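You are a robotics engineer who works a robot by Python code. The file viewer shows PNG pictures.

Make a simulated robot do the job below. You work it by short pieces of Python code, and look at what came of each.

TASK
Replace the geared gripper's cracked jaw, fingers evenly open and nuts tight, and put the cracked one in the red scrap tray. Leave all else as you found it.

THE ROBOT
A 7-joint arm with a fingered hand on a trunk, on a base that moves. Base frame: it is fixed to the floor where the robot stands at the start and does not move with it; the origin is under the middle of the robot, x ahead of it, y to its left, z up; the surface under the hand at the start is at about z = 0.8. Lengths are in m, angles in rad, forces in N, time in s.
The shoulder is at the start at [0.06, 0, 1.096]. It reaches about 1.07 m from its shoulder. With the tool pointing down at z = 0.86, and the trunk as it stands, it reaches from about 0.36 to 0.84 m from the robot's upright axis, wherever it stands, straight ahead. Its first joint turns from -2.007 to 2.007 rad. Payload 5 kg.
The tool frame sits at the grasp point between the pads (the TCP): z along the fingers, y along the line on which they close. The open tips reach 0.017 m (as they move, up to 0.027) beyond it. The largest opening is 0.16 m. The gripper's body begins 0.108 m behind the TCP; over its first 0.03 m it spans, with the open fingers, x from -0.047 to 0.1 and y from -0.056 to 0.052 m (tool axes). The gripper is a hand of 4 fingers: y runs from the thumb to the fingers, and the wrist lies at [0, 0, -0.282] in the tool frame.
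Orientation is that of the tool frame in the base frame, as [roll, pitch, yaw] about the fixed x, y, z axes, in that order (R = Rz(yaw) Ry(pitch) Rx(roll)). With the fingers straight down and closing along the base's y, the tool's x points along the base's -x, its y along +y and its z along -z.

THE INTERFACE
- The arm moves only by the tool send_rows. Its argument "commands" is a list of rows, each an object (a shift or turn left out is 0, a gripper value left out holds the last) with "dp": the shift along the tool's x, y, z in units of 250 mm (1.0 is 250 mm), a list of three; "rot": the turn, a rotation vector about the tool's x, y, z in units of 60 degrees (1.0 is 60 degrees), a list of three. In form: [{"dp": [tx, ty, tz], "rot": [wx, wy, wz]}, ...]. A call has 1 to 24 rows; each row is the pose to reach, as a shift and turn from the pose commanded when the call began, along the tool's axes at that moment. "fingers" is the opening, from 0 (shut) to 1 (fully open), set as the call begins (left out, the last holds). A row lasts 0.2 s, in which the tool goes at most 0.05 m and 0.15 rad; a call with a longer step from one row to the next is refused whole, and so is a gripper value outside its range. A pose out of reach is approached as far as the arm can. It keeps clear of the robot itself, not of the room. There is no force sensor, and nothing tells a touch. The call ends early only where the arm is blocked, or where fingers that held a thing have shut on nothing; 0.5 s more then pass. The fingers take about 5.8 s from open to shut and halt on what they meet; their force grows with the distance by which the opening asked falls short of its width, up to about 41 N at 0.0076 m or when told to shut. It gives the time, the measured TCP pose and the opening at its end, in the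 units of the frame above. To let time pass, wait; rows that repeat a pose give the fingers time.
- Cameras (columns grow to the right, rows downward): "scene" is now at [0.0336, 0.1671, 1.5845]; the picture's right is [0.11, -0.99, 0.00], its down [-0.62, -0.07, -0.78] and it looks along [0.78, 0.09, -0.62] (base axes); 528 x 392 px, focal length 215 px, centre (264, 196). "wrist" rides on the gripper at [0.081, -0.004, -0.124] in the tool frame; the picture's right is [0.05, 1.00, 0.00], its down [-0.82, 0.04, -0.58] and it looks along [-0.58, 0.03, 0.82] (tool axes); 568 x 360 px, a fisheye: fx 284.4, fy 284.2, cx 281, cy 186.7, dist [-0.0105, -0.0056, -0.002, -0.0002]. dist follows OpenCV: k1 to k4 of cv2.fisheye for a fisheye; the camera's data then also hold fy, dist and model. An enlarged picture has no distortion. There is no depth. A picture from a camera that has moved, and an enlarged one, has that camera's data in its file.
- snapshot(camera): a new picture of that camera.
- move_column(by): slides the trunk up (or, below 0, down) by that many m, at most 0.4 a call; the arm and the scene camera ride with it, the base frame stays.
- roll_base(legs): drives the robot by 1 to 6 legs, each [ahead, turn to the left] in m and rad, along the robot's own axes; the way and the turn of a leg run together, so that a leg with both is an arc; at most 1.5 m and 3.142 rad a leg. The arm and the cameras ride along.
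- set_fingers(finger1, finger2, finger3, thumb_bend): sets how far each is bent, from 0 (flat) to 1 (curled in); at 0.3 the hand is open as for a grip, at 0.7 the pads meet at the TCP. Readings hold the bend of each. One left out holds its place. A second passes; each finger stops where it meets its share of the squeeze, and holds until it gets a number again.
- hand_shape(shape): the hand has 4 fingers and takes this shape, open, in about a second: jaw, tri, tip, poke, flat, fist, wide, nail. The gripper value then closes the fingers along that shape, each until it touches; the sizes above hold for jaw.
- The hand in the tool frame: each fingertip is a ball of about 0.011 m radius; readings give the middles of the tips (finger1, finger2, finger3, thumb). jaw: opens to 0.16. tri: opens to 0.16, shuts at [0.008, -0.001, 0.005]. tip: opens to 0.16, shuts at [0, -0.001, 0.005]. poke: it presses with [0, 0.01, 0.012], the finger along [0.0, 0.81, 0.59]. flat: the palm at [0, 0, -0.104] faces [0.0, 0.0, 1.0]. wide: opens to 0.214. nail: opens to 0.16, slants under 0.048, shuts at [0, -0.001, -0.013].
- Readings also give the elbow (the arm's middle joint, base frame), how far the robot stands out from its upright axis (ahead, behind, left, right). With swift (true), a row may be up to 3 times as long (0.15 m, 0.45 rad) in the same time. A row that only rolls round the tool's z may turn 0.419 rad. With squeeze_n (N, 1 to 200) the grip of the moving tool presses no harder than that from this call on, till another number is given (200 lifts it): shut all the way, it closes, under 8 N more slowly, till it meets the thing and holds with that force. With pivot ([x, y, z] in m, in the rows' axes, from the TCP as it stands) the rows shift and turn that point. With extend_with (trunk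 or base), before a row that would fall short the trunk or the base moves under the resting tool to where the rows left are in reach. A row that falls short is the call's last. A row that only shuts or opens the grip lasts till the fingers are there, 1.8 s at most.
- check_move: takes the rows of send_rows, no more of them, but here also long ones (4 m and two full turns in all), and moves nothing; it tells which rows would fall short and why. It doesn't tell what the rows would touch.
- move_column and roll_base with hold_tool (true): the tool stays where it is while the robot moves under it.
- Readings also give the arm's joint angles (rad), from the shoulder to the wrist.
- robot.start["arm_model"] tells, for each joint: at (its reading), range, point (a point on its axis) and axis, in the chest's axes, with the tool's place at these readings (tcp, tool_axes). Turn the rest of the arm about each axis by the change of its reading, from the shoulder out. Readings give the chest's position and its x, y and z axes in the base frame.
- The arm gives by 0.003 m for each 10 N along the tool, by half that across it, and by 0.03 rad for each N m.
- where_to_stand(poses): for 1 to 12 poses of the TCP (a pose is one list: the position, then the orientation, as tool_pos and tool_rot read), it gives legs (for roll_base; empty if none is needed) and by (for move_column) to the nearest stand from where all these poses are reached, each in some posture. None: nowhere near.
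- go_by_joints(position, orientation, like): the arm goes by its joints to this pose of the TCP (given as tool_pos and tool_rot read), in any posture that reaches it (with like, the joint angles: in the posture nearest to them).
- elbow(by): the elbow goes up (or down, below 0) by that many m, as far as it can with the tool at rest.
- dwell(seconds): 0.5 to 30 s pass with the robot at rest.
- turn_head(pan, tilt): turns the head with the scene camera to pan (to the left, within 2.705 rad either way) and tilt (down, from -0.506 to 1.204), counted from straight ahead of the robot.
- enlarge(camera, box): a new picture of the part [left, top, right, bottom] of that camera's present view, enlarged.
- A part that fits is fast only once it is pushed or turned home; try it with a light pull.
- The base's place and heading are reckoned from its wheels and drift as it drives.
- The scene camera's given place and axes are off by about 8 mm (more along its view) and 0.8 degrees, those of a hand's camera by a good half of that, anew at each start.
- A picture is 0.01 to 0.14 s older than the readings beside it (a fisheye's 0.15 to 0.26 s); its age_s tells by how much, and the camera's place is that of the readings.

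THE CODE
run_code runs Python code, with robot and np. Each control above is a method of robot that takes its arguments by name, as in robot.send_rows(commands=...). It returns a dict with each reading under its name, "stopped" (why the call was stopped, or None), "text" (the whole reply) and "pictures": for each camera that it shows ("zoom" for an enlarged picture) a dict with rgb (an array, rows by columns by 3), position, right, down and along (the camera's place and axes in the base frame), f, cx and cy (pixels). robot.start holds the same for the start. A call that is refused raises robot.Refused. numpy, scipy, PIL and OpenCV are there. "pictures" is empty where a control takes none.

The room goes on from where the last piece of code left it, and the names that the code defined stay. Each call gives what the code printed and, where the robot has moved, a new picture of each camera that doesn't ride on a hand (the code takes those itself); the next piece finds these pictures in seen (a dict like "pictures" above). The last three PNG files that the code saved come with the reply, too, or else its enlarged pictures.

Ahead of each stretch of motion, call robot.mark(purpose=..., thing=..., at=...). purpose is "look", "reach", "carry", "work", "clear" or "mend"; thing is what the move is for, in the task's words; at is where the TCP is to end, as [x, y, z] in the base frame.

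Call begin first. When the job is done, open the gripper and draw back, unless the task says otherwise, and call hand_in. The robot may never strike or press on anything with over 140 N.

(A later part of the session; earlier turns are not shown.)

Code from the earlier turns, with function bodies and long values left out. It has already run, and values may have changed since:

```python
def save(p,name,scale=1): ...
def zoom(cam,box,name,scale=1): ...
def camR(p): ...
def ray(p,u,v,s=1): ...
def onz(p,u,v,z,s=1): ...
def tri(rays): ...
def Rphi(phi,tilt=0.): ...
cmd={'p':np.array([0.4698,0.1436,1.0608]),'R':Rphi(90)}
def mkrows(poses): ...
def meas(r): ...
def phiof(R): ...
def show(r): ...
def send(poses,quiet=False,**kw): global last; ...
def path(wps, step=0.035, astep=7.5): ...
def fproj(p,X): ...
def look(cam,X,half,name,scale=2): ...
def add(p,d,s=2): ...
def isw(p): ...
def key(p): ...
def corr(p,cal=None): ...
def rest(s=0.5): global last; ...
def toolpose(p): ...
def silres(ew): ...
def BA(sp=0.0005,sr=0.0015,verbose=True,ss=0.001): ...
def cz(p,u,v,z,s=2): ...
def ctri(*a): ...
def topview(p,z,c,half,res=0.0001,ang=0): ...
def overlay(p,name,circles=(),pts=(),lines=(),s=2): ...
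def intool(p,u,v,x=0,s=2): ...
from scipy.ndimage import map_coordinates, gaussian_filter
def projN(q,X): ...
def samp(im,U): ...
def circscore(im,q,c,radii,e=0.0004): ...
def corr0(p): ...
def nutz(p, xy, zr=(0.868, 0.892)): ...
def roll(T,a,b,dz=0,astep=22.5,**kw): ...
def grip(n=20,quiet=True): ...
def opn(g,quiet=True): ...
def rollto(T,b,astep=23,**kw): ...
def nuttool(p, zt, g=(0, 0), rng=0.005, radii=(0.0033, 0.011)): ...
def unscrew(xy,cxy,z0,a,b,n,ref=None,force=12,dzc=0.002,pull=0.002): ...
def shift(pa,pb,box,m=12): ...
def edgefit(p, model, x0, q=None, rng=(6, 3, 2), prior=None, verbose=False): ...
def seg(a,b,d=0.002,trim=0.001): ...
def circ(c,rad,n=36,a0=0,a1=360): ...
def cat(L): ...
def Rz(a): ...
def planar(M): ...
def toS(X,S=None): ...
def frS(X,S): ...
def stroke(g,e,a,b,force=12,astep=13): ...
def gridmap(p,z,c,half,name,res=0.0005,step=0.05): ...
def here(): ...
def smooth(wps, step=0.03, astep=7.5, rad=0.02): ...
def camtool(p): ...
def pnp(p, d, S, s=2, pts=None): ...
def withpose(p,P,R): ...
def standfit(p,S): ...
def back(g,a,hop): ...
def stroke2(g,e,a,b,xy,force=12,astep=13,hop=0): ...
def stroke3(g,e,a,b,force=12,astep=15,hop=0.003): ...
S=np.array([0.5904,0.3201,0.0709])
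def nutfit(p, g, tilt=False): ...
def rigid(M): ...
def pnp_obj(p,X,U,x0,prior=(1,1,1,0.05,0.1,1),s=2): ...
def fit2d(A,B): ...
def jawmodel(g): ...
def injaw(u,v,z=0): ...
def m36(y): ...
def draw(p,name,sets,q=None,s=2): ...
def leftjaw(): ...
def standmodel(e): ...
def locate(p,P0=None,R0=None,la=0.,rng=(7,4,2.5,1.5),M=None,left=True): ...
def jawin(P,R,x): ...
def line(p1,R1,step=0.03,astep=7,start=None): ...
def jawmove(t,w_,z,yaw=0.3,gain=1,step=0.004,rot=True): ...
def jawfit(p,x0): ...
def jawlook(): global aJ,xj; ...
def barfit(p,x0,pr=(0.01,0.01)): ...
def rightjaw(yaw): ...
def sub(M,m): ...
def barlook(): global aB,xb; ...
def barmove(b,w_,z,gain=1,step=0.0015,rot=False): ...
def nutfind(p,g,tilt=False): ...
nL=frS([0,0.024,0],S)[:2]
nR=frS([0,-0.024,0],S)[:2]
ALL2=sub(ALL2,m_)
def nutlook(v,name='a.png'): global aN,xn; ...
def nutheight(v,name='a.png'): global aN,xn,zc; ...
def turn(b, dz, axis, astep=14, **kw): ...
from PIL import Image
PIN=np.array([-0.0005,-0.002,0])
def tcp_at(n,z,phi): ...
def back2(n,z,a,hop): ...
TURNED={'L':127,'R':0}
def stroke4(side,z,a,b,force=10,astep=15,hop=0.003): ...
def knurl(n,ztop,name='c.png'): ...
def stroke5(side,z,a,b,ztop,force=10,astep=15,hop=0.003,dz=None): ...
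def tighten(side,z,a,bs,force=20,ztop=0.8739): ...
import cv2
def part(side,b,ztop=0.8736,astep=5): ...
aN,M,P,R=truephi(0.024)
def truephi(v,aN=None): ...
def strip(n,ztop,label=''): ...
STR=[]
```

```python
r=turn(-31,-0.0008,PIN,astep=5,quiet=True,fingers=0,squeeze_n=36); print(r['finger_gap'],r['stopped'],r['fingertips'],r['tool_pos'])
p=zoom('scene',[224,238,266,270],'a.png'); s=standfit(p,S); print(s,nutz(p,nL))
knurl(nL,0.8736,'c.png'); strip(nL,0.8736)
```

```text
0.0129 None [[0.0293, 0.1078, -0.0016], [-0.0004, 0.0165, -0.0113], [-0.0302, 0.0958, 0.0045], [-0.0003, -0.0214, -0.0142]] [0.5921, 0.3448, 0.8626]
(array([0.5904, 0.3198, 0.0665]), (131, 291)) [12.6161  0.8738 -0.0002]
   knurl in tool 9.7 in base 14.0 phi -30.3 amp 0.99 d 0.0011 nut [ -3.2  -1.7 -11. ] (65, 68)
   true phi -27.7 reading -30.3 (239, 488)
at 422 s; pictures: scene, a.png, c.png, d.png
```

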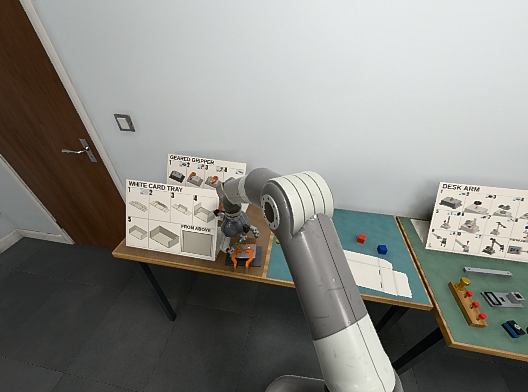

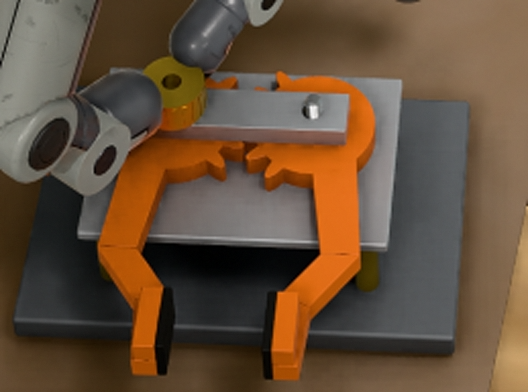

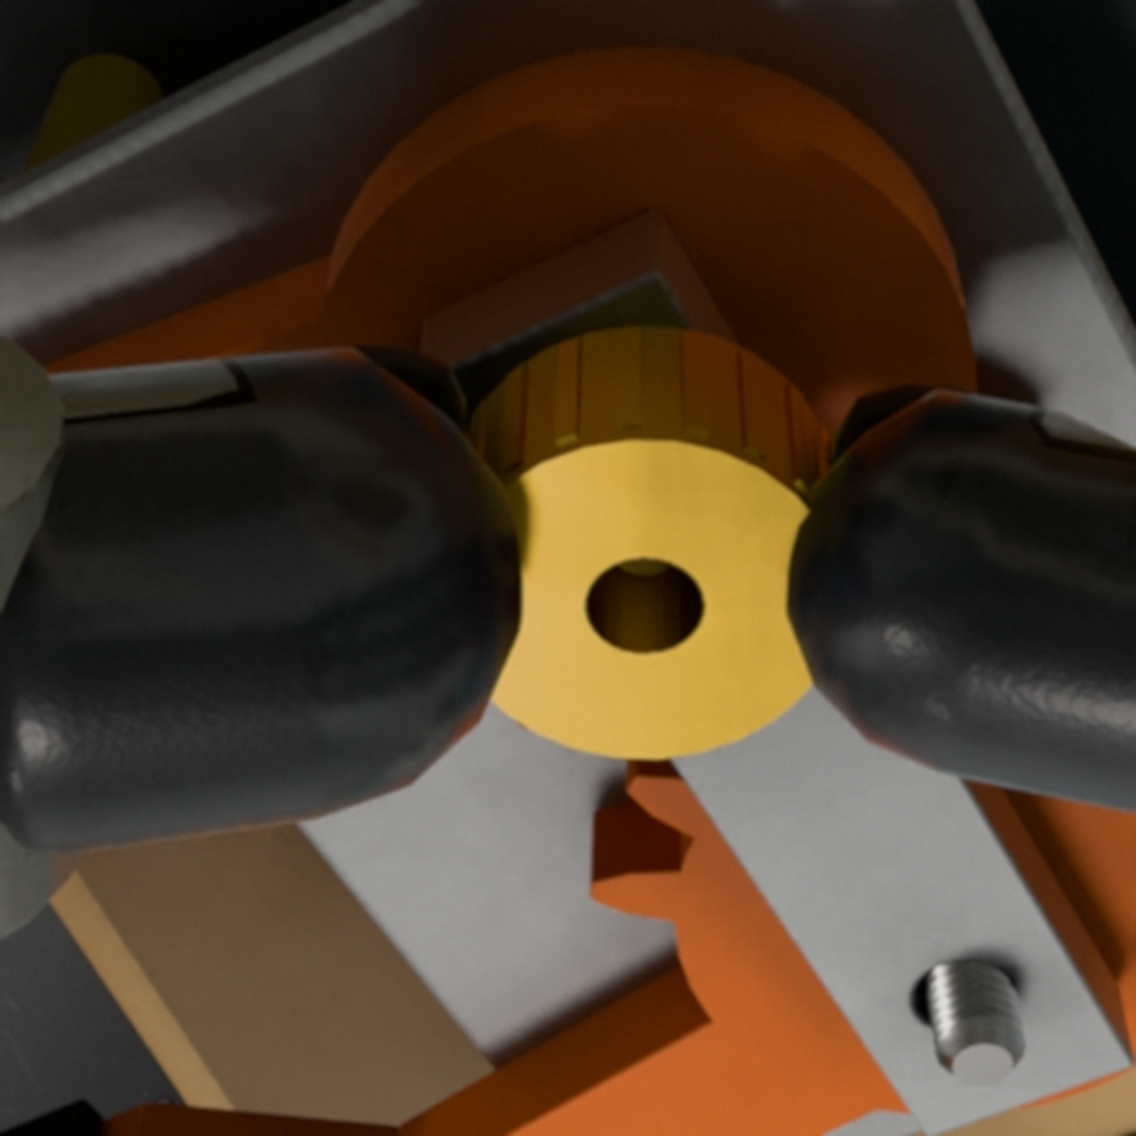

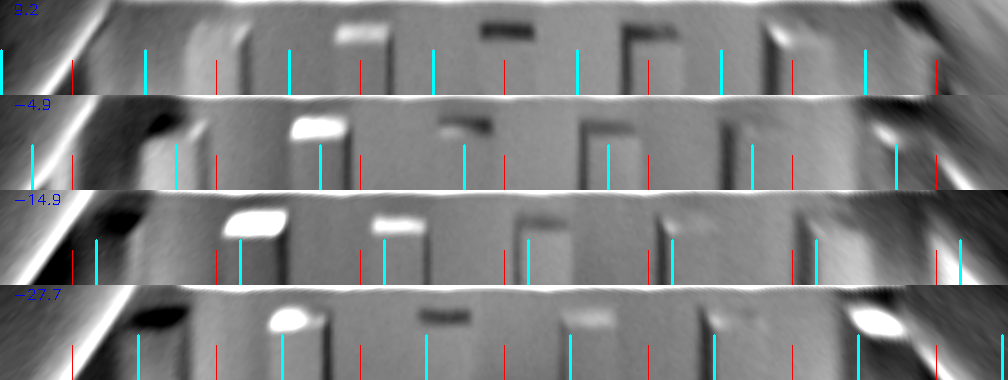

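```python
p=zoom('scene',[262,210,308,252],'a.png'); q=corr0(p); im=np.asarray(p['rgb']).astype(float)
best=max((circscore(im,q,np.array([x,y,0.8143]),(0.0033,0.011)),x,y) for x in np.arange(0.672,0.688,0.0005) for y in np.arange(0.171,0.187,0.0005)); print(np.round(best,4))
assert best[0]>8
nutR=np.array([best[1],best[2],0.8143])
robot.mark(purpose='clear',thing='left nut',at=[float(cmd['p'][0]),float(cmd['p'][1]),0.89])
send([(cmd['p'],cmd['R'])],fingers=0.032/0.16,quiet=True)
T=tcp_at(nutR,0.822,57)
robot.mark(purpose='reach',thing='right nut',at=[float(T[0]),float(T[1]),0.8015])
h=here()
r=send(smooth([h,(h[0],h[1],0.893,h[3]+5),(T[0],T[1],0.885,57),(*T,57)],step=0.025,astep=8,rad=0.018))
rest()
pic=look('wrist',nutR,0.04,'b.png'); P,R=toolpose(pic); xn,ok=nutfind(pic,R.T@(nutR-P)); print(xn,ok,R.T@(nutR-P),P-cmd['p'])
p=zoom('scene',[222,195,322,270],'a.png',2)
```

```text
[10.5271  0.6795  0.176 ]
t 427.0 pos [0.6798 0.1775 0.8239] cmd [0.6802 0.1779 0.822 ] phi 56.9 rerr [-0.09  0.13 -0.09] gap 0.0327 stop None
   q [-0.04, 0.878, 0.368, 1.414, -0.644, 1.072, -0.777] tips [0.0001, 0.0266, -0.0117] [0.0, -0.0288, -0.0134] bend [0.01, 0.67, 0.02, 0.52]
t 427.5 pos [0.6797 0.1776 0.8242] cmd [0.6802 0.1779 0.822 ] phi 56.9 rerr [-0.09  0.13 -0.09] gap 0.0327 stop None
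   q [-0.04, 0.876, 0.368, 1.414, -0.644, 1.072, -0.777] tips [0.0001, 0.0266, -0.0117] [0.0, -0.0288, -0.0134] bend [0.01, 0.67, 0.02, 0.52]
[-0.0019 -0.0001  0.0089] (68, 68) [-0.0012 -0.0028  0.0075] [-0.0001  0.0011 -0.0002]
at 428 s; pictures: scene, b.png, a.png
```

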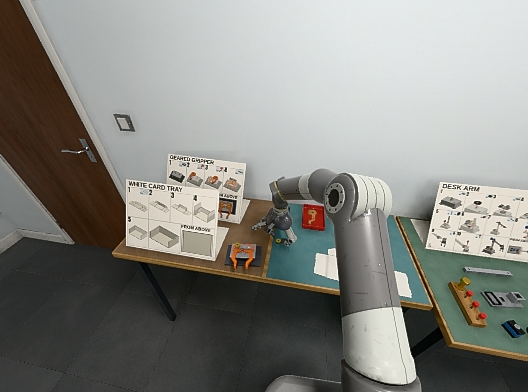

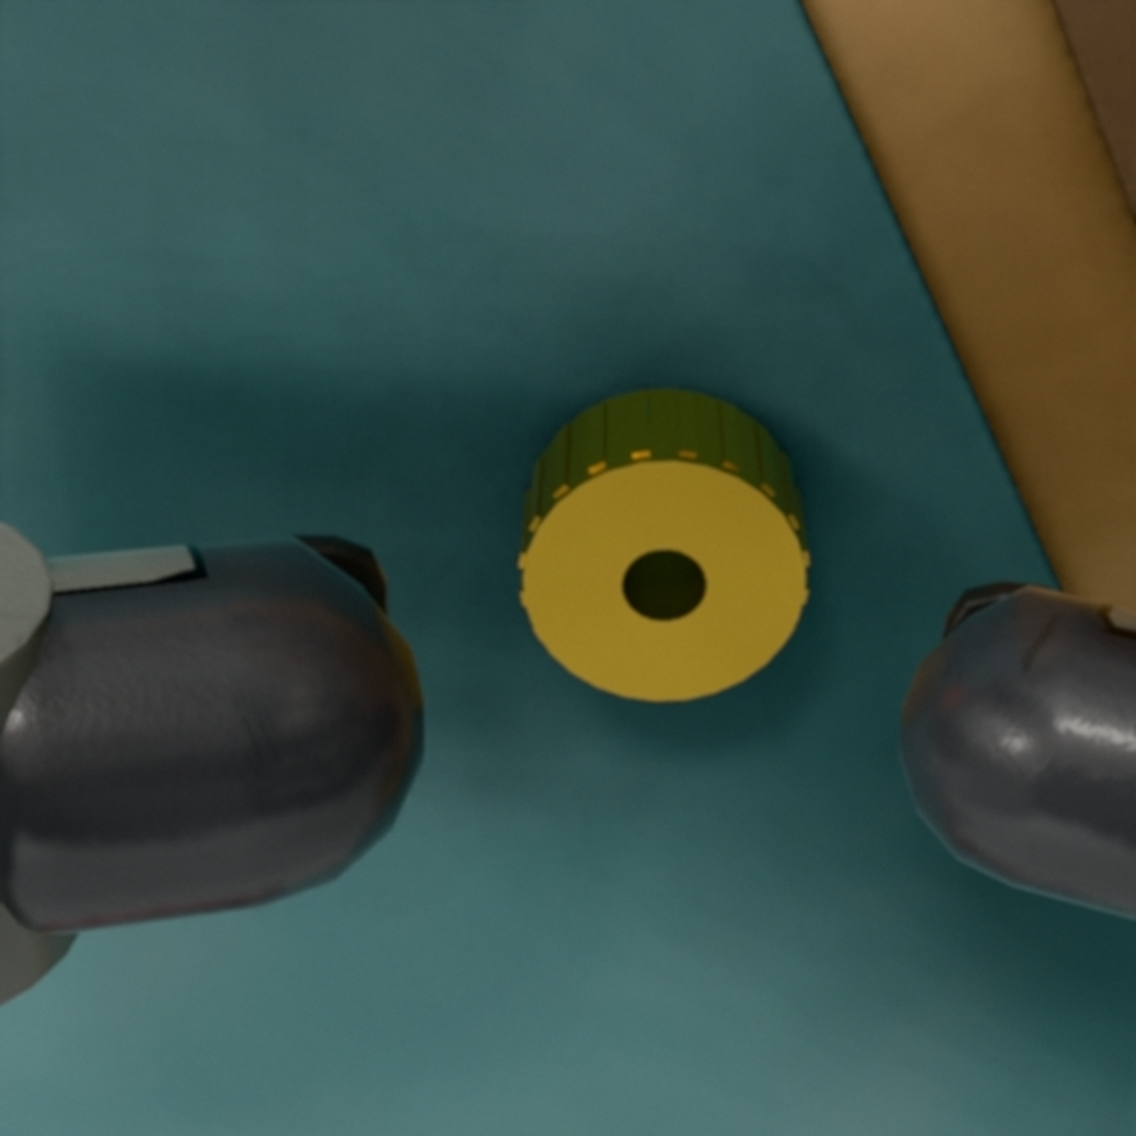

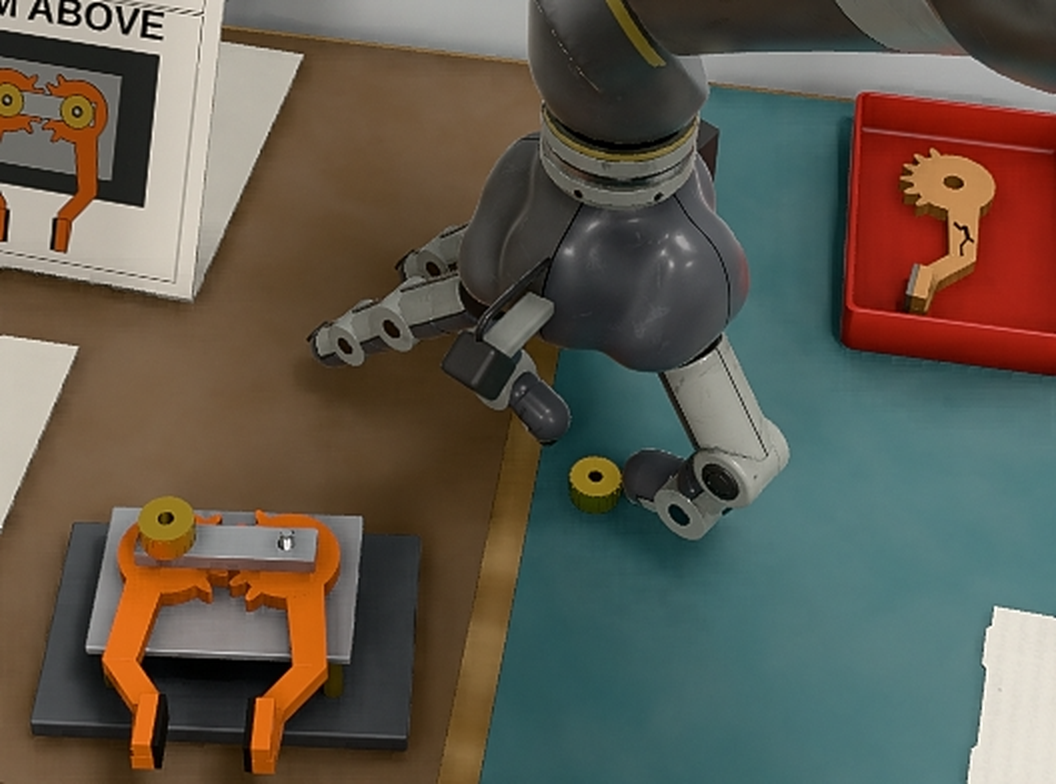

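```python
G=cmd['p']+cmd['R']@(xn[:3]+[-0.001,0.0012,0.013]); print(G)
r=send(line(G,cmd['R'],0.007)); assert not r['stopped']
r=grip(8,quiet=False); assert 0.013<r['finger_gap']<0.024
robot.mark(purpose='carry',thing='right nut',at=[float(nR[0]),float(nR[1]),0.865])
h=here(); xn=np.array([-0.001,-0.002,-0.0133]); T=np.r_[nR,0.8855]-Rphi(57)@xn
r=send(line(cmd['p']+[0,0,0.012],cmd['R'],0.005)+smooth([(h[0],h[1],h[2]+0.012,57),(h[0],h[1],0.90,57),(T[0],T[1],0.90,57),(*T,57)],step=0.02,rad=0.022))
rest(); t,b=nutlook(-0.024)
p=zoom('scene',[214,222,274,270],'c.png',2)
```

```text
[0.6832 0.1773 0.8001]
t 429.2 pos [0.6836 0.177  0.8003] cmd [0.6832 0.1773 0.8001] phi 56.9 rerr [-0.09  0.13 -0.09] gap 0.0327 stop None
   q [-0.047, 0.918, 0.36, 1.398, -0.646, 1.04, -0.764] tips [0.0005, 0.0258, -0.0113] [0.0, -0.0288, -0.0134] bend [0.01, 0.67, 0.02, 0.52]
t 430.7 pos [0.6833 0.1778 0.8011] cmd [0.6832 0.1773 0.8001] phi 56.9 rerr [ 0.4  -0.4  -0.15] gap 0.0165 stop None
   q [-0.044, 0.916, 0.363, 1.403, -0.642, 1.03, -0.761] tips [0.0003, 0.016, -0.0122] [0.0001, -0.0229, -0.0134] bend [0.08, 0.72, 0.08, 0.55]
t 434.6 pos [0.5942 0.298  0.8732] cmd [0.5924 0.2984 0.8722] phi 56.8 rerr [ 0.06  0.03 -0.15] gap 0.016 stop None
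   q [-0.236, 0.731, 0.394, 1.546, -0.62, 1.087, -0.552] tips [0.0003, 0.016, -0.0122] [0.0001, -0.0229, -0.0134] bend [0.26, 0.72, 0.26, 0.55]
t 435.1 pos [0.594  0.2979 0.8731] cmd [0.5924 0.2984 0.8722] phi 56.8 rerr [ 0.06  0.03 -0.15] gap 0.016 stop None
   q [-0.234, 0.73, 0.394, 1.548, -0.62, 1.086, -0.552] tips [0.0003, 0.016, -0.0122] [0.0001, -0.0229, -0.0134] bend [0.26, 0.72, 0.26, 0.55]
true-cmd [ 0.18 -0.02 -0.58] (279, 488) inhand [  0.66  -2.09 -13.61] [ 0.44 -0.19] (68, 68) 
  top [ -1.26   0.84 885.23] bottom [ -1.28   0.71 873.23]
at 435 s; pictures: scene, b.png, a.png, c.png
```

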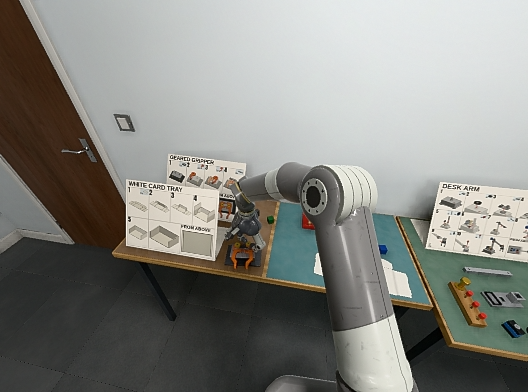

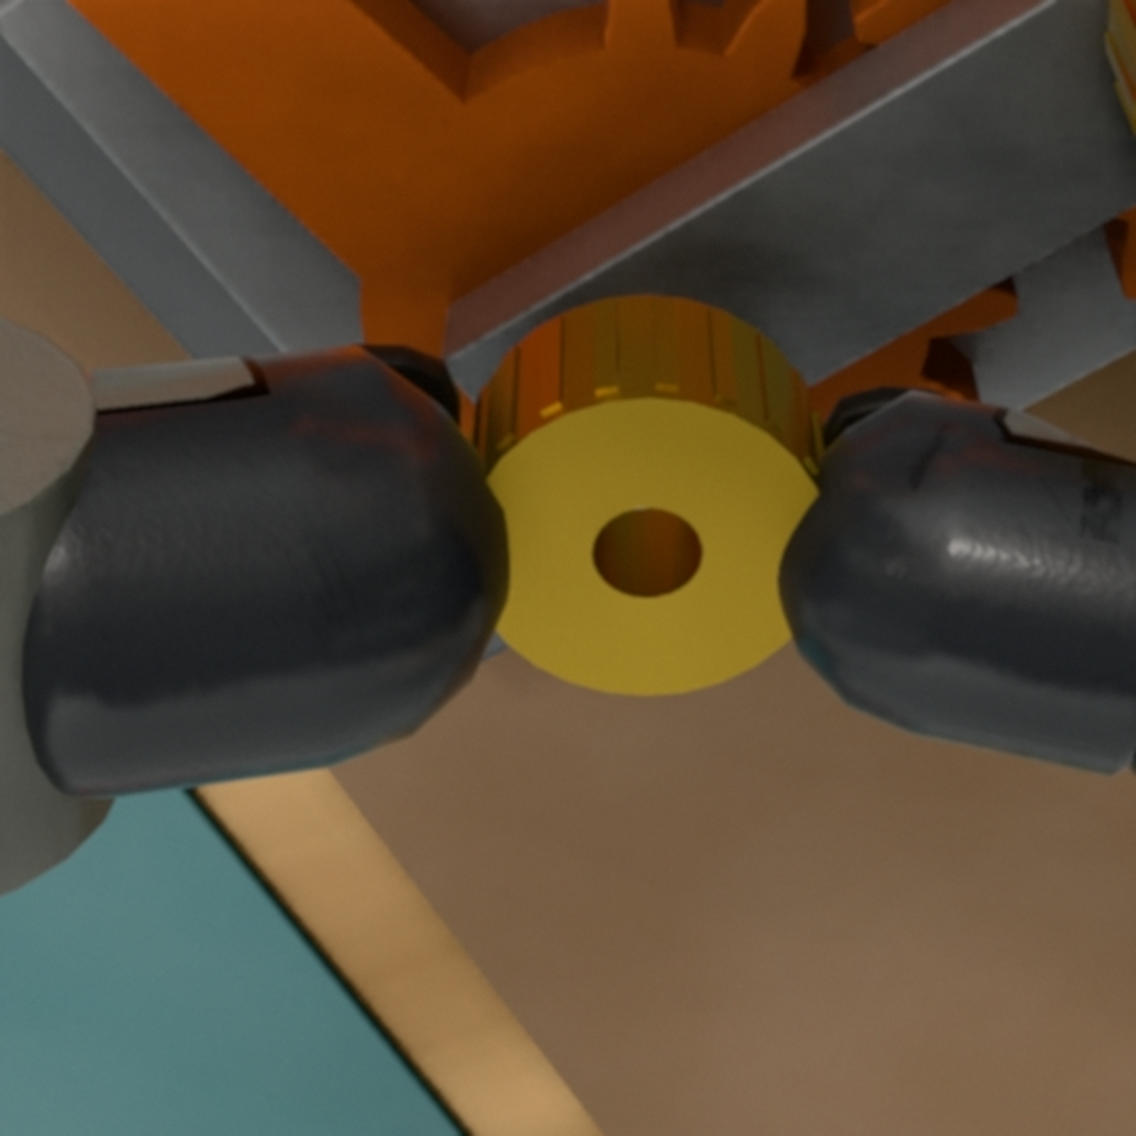

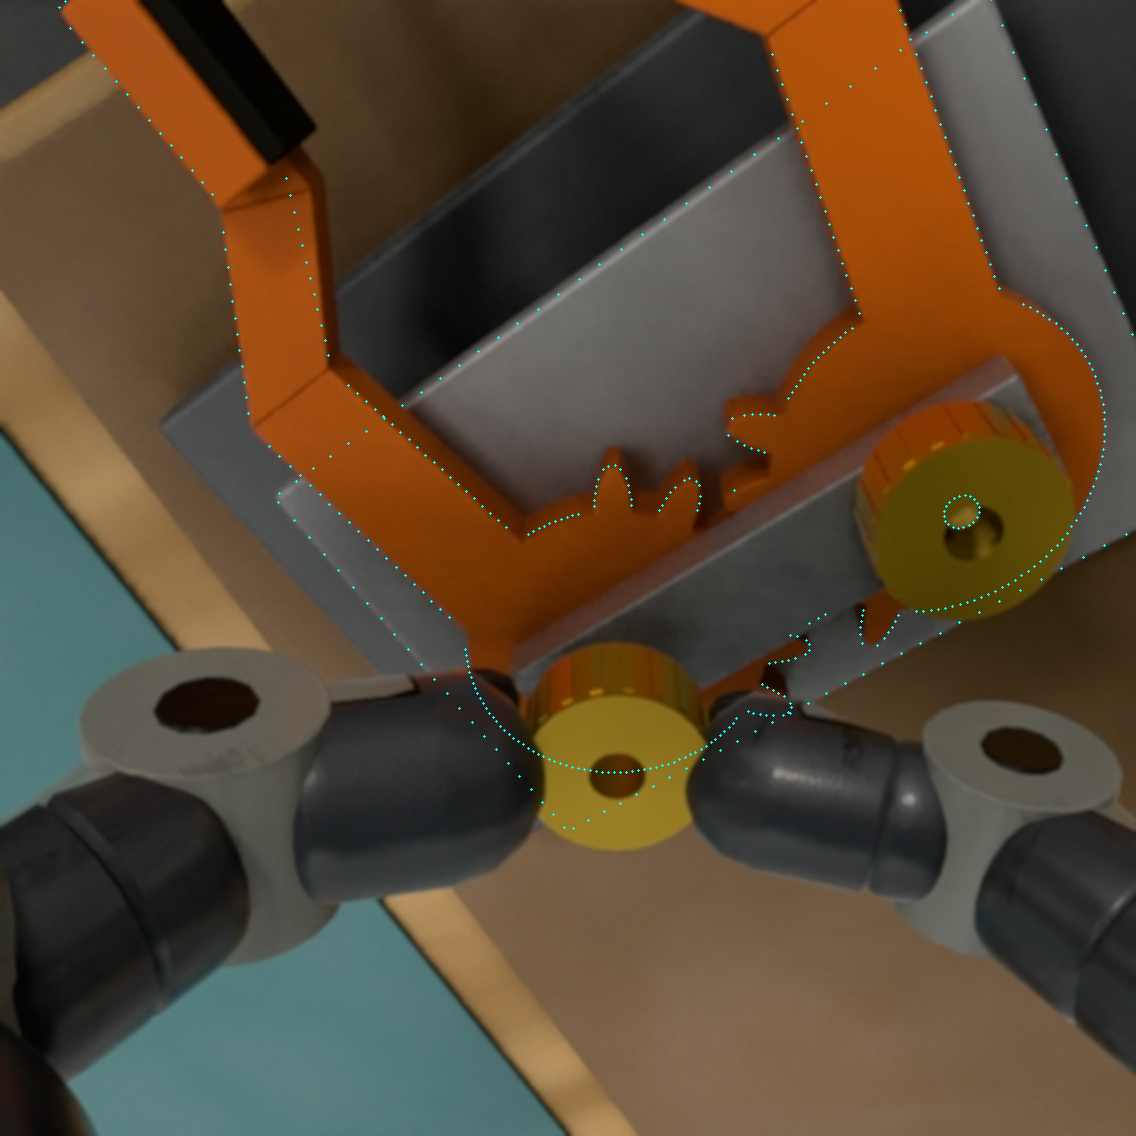

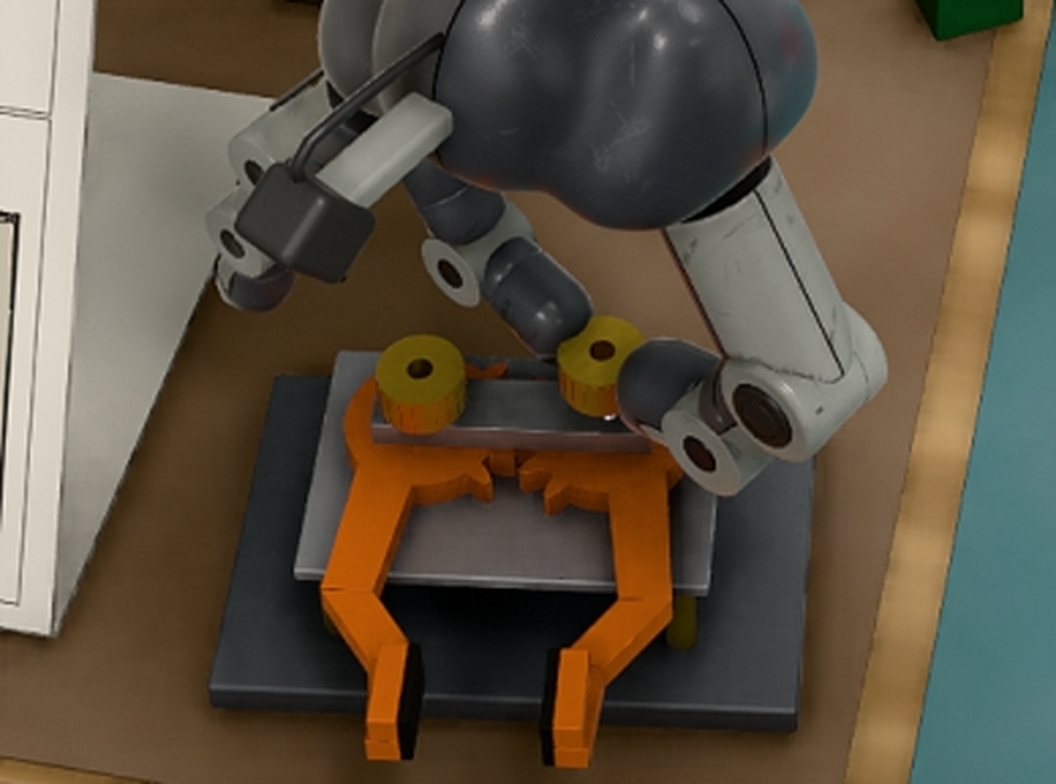

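```python
p=zoom('scene',[224,238,266,270],'c.png',2); q=corr0(p); im=np.asarray(p['rgb']).astype(float)
for z in (0.8852,0.8862):
    print(z,np.round(max((circscore(im,q,np.array([nR[0]+x,nR[1]+y,z]),(0.0033,0.011)),x*1000,y*1000) for x in np.arange(-0.004,0.004,0.0002) for y in np.arange(-0.003,0.003,0.0002)),2))
print('left',nutz(p,nL))
G=cmd['p']+[0.0014,-0.0008,0]; 
r=send(line(G+[0,0,-0.002],cmd['R'],0.0017)+[(G+[0,0,dz],cmd['R']) for dz in (-0.0035,-0.005,-0.0066,-0.0082)])
rest(); z,ax=nutheight(-0.024)
p=zoom('scene',[224,238,266,270],'c.png',2); print(nutz(p,nR),standfit(p,S))
```

```text
0.8852 [13.93 -1.4   1.  ]
0.8862 [13.95 -2.2   0.8 ]
left [14.6312  0.8737  0.    ]
t 436.5 pos [0.5952 0.297  0.8642] cmd [0.5938 0.2976 0.864 ] phi 56.8 rerr [ 0.06  0.03 -0.15] gap 0.0159 stop None
   q [-0.236, 0.744, 0.391, 1.548, -0.62, 1.072, -0.546] tips [0.0003, 0.016, -0.0122] [0.0001, -0.0229, -0.0134] bend [0.26, 0.72, 0.26, 0.55]
t 437.0 pos [0.5951 0.2971 0.8642] cmd [0.5938 0.2976 0.864 ] phi 56.8 rerr [ 0.16 -0.03 -0.15] gap 0.0159 stop None
   q [-0.234, 0.744, 0.391, 1.548, -0.62, 1.07, -0.546] tips [0.0003, 0.016, -0.0122] [0.0001, -0.0229, -0.0134] bend [0.26, 0.72, 0.26, 0.55]
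   nut top 877.78 side [0.04 0.08] in tool [  0.7  -2.1 -14.1] tilt [-0.2 -0.4] (254, 468) (67, 68) true-cmd [ 0.1  0.1 -0.3]
[15.5185  0.8775  0.    ] (array([0.5909, 0.3203, 0.0725]), (123, 291))
at 437 s; pictures: scene, b.png, a.png, c.png
```

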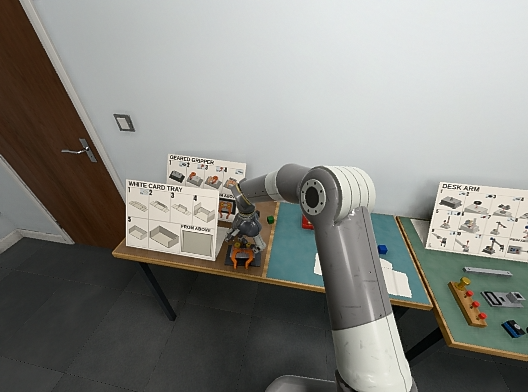

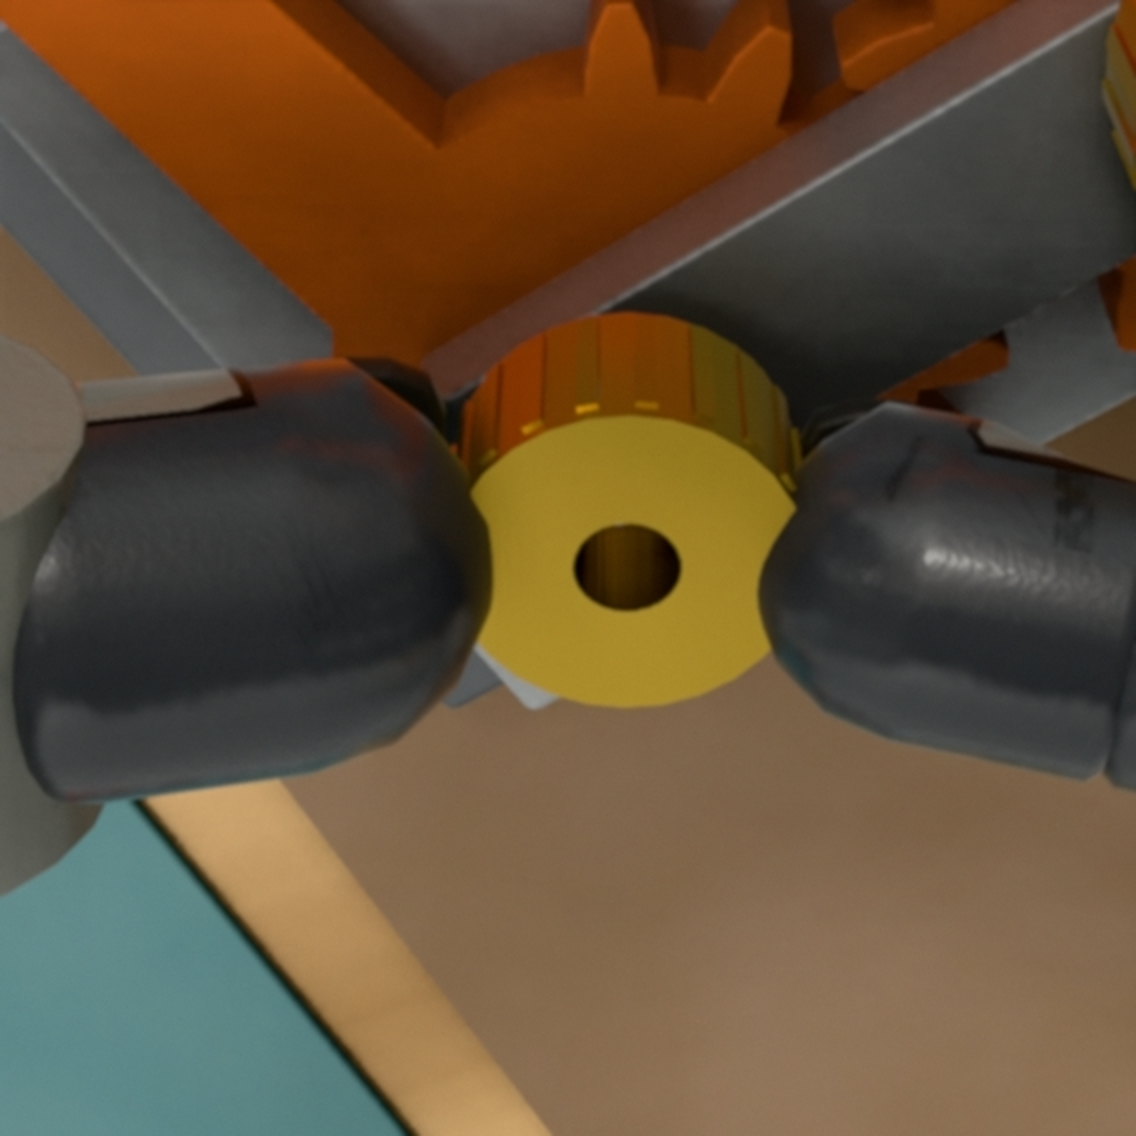

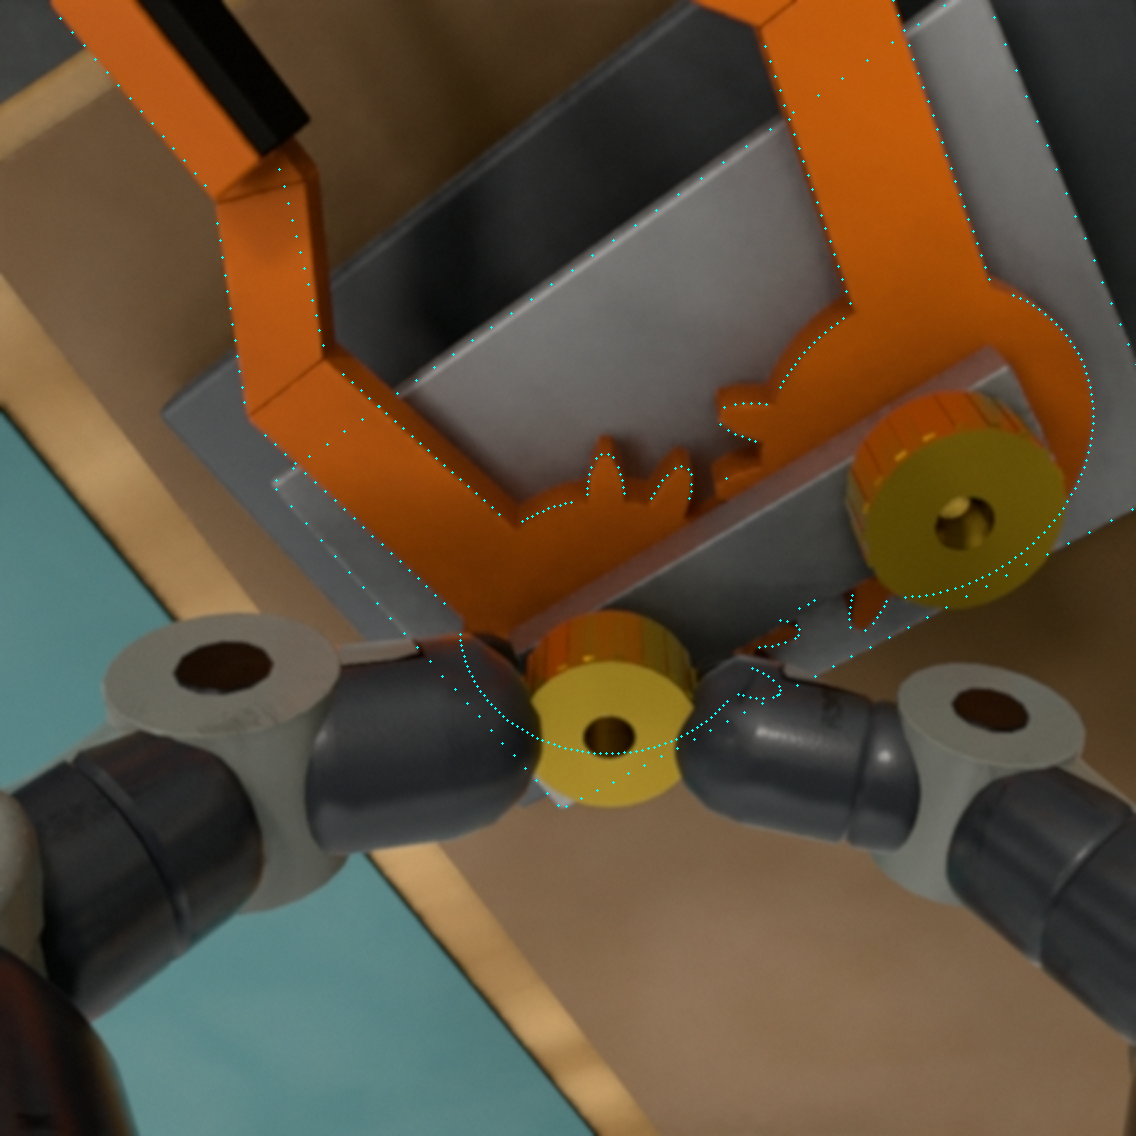

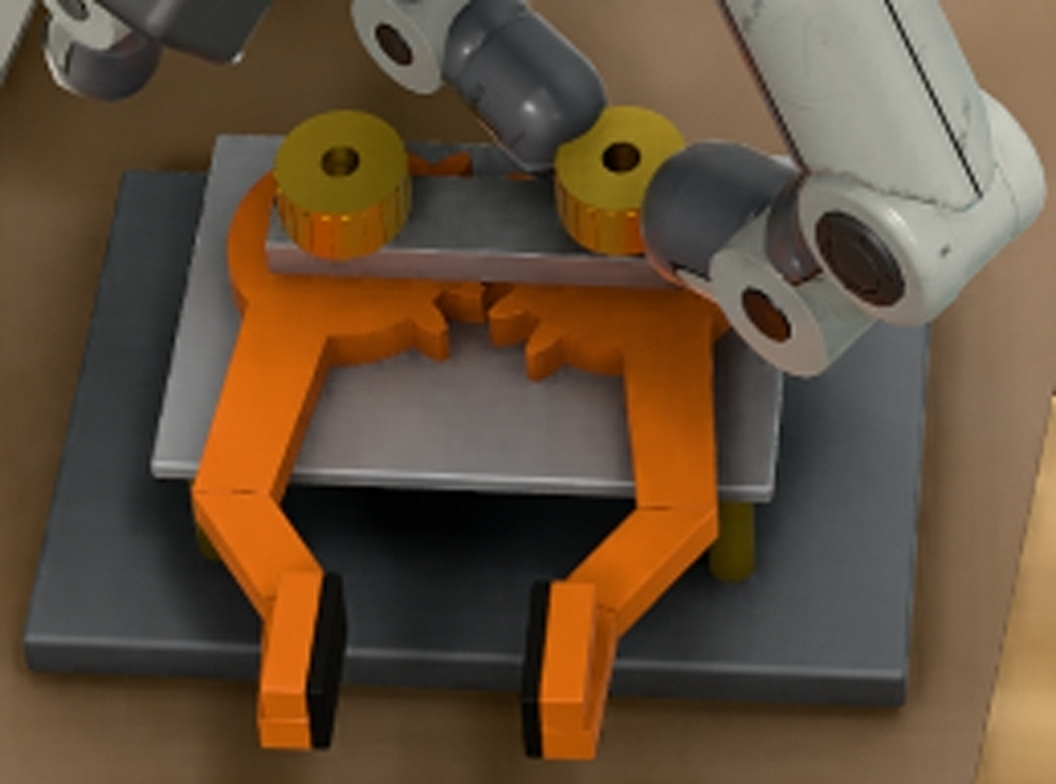

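```python
robot.mark(purpose='work',thing='right nut',at=[float(nR[0]),float(nR[1]),0.8635])
r=turn(-48,-0.0006,np.array([ax[0],ax[1],0]),astep=11); TURNED['R']=105
p=zoom('scene',[224,238,266,270],'a.png'); h=nutz(p,nR); print(h,standfit(p,S))
assert not r['stopped'] and h[1]<0.878
zc=look('wrist',np.r_[nR,0.872],0.05,'c.png')
stroke4('R',0.8640,56,-48,force=8)
p=zoom('scene',[224,238,266,270],'b.png'); h=nutz(p,nR); print(h,standfit(p,S))
```

```text
t 439.4 pos [0.5941 0.2944 0.8637] cmd [0.593  0.2941 0.8634] phi -48.3 rerr [-0.11 -0.02 -0.29] gap 0.0159 stop None
   q [-0.499, 0.703, 0.007, 1.557, -0.283, 1.03, 1.075] tips [-0.0004, 0.0162, -0.0134] [0.0001, -0.0229, -0.0134] bend [0.27, 0.72, 0.27, 0.55]
[17.4419  0.8774  0.0002] (array([0.5905, 0.3204, 0.0684]), (137, 291))
t 445.8 grip [ 0.1  0.6 -1.1] 0.0178 end [-0.   0.3 -0.6] gap 0.0157 turned 209 tips [-0.0001, 0.0173, -0.0117] [-0.0002, -0.0219, -0.0135]
[17.5828  0.8771 -0.0002] (array([0.5904, 0.3199, 0.0677]), (123, 291))
at 446 s; pictures: scene, a.png, c.png, b.png
```

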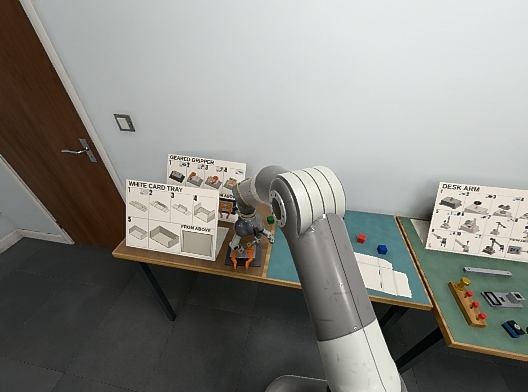

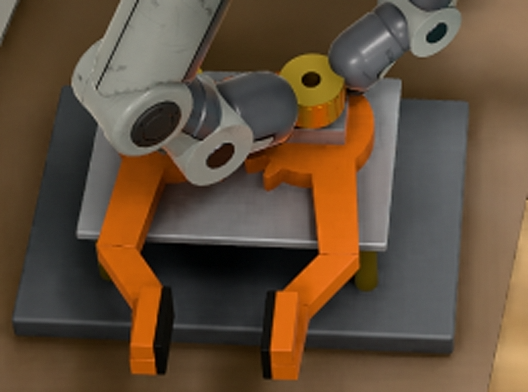

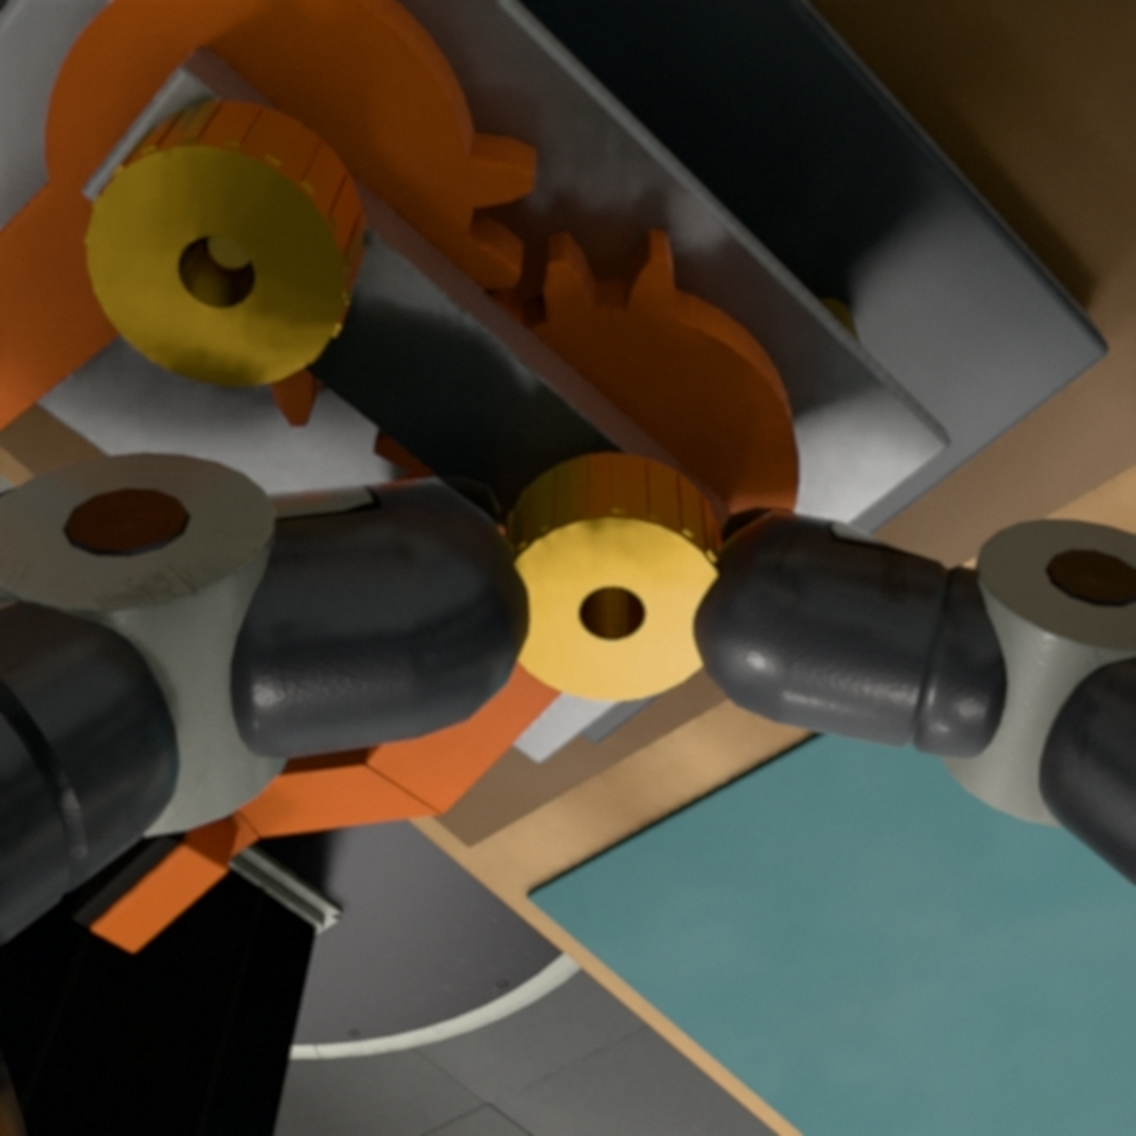

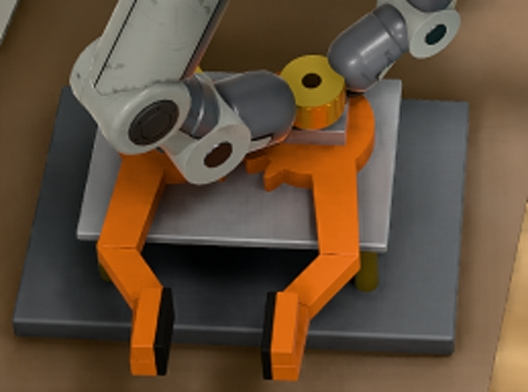

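```python
for k in range(6):
    stroke4('R',0.8638-0.00015*k,56,-50,force=10)
    p=zoom('scene',[224,238,266,270],'a.png'); h=nutz(p,nR); s=standfit(p,S); print(h,s)
    assert np.linalg.norm(s[0][:2]-S[:2])<0.002 and abs(s[0][2]-S[2])<0.03
```

```text
t 452.4 grip [-0.1 -0.1 -1. ] 0.0172 end [0.3 0.6 1.3] gap 0.0146 turned 315 tips [0.0005, 0.0172, -0.0107] [-0.0007, -0.0218, -0.0137]
[17.68    0.8767  0.0002] (array([0.5903, 0.3205, 0.0698]), (120, 291))
t 459.1 grip [ 0.2 -0.5  0.2] 0.0176 end [ 0.1  0.1 -0.1] gap 0.0167 turned 421 tips [-0.0001, 0.0169, -0.0121] [0.0001, -0.0227, -0.0134]
[17.3065  0.8764  0.0002] (array([0.5903, 0.3202, 0.0691]), (147, 291))
t 465.8 grip [ 0.8  1.  -1.1] 0.0156 end [ 1.2  0.1 -0.7] gap 0.015 turned 527 tips [0.0001, 0.0164, -0.011] [0.0005, -0.0229, -0.0146]
[17.46    0.8761  0.0002] (array([0.5905, 0.3201, 0.0674]), (137, 291))
t 473.0 grip [-0.1 -0.8 -1.9] 0.0161 end [ 1.   0.8 -0.9] gap 0.0153 turned 633 tips [-0.0001, 0.0158, -0.0122] [0.0007, -0.021, -0.0146]
[17.3556  0.876   0.    ] (array([0.5904, 0.3202, 0.0685]), (126, 291))
t 479.7 grip [ 1.3 -0.7 -0.3] 0.017 end [ 0.  -0.5  1.3] gap 0.0158 turned 739 tips [0.0003, 0.0162, -0.0125] [0.0002, -0.0226, -0.0146]
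[16.1583  0.8758  0.    ] (array([0.5905, 0.3202, 0.068 ]), (127, 291))
t 487.0 grip [ 0.1 -0.3 -1.1] 0.0162 end [ 1.2  0.8 -1.8] gap 0.0155 turned 845 tips [-0.0001, 0.0161, -0.0117] [0.0007, -0.0227, -0.0149]
[17.4017  0.8753  0.0002] (array([0.5902, 0.3203, 0.0703]), (123, 291))
at 487 s; pictures: scene, a.png
```

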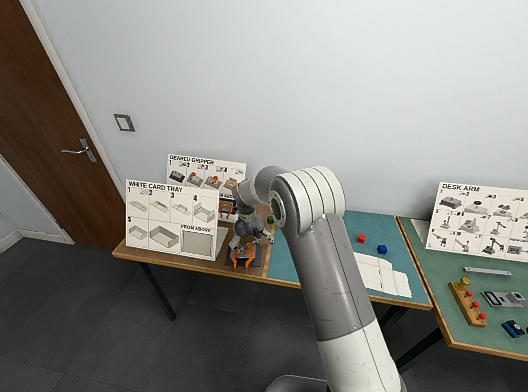

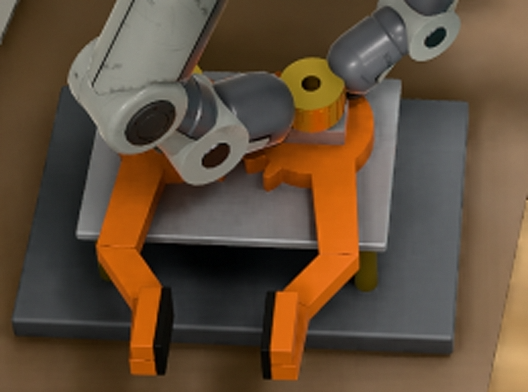

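```python
for k in range(5):
    stroke4('R',0.8629-0.0001*k,56,-50,force=10)
    p=zoom('scene',[224,238,266,270],'a.png'); h=nutz(p,nR); s=standfit(p,S); print(h,s)
    assert np.linalg.norm(s[0][:2]-S[:2])<0.002 and abs(s[0][2]-S[2])<0.03
knurl(nR,0.874,'c.png')
```

```text
t 493.4 grip [ 0.3 -0.6 -1.5] 0.0177 end [ 0.  -0.3 -2. ] gap 0.0159 turned 951 tips [0.0004, 0.0168, -0.0122] [0.0001, -0.0233, -0.0136]
[17.1962  0.875   0.0002] (array([0.5903, 0.3204, 0.0695]), (136, 291))
t 500.1 grip [ 0.8 -1.5 -1.5] 0.0153 end [ 0.6 -0.3 -1.1] gap 0.0145 turned 1057 tips [0.0004, 0.0163, -0.0112] [0.0005, -0.0221, -0.013]
[17.0218  0.8749  0.    ] (array([0.5904, 0.3202, 0.0681]), (124, 291))
t 506.8 grip [-0.7 -0.1 -0.9] 0.0162 end [ 0.6 -1.4 -0.7] gap 0.0144 turned 1163 tips [-0.0002, 0.0158, -0.0116] [0.0003, -0.0236, -0.0136]
[17.1038  0.8747  0.    ] (array([0.5904, 0.3202, 0.0693]), (124, 291))
t 513.5 grip [ 1.8  0.  -0.4] 0.0172 end [ 0.4 -0.9 -0.3] gap 0.0168 turned 1269 tips [0.0002, 0.0167, -0.0115] [-0.001, -0.0237, -0.0137]
[17.1386  0.8743  0.    ] (array([0.5904, 0.3201, 0.0689]), (128, 291))
t 520.3 grip [ 0.9 -0.9 -1.8] 0.0165 end [ 0.2  0.2 -1.3] gap 0.0154 turned 1375 tips [-0.0004, 0.0177, -0.012] [-0.0006, -0.0218, -0.0146]
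[16.2913  0.8741  0.    ] (array([0.5906, 0.3202, 0.0687]), (123, 291))
   knurl in tool 15.5 in base 6.1 phi -50.5 amp 2.03 d 0.001 nut [ -0.6  -1.9 -13.3] (67, 68)
at 520 s; pictures: scene, a.png, c.png
```

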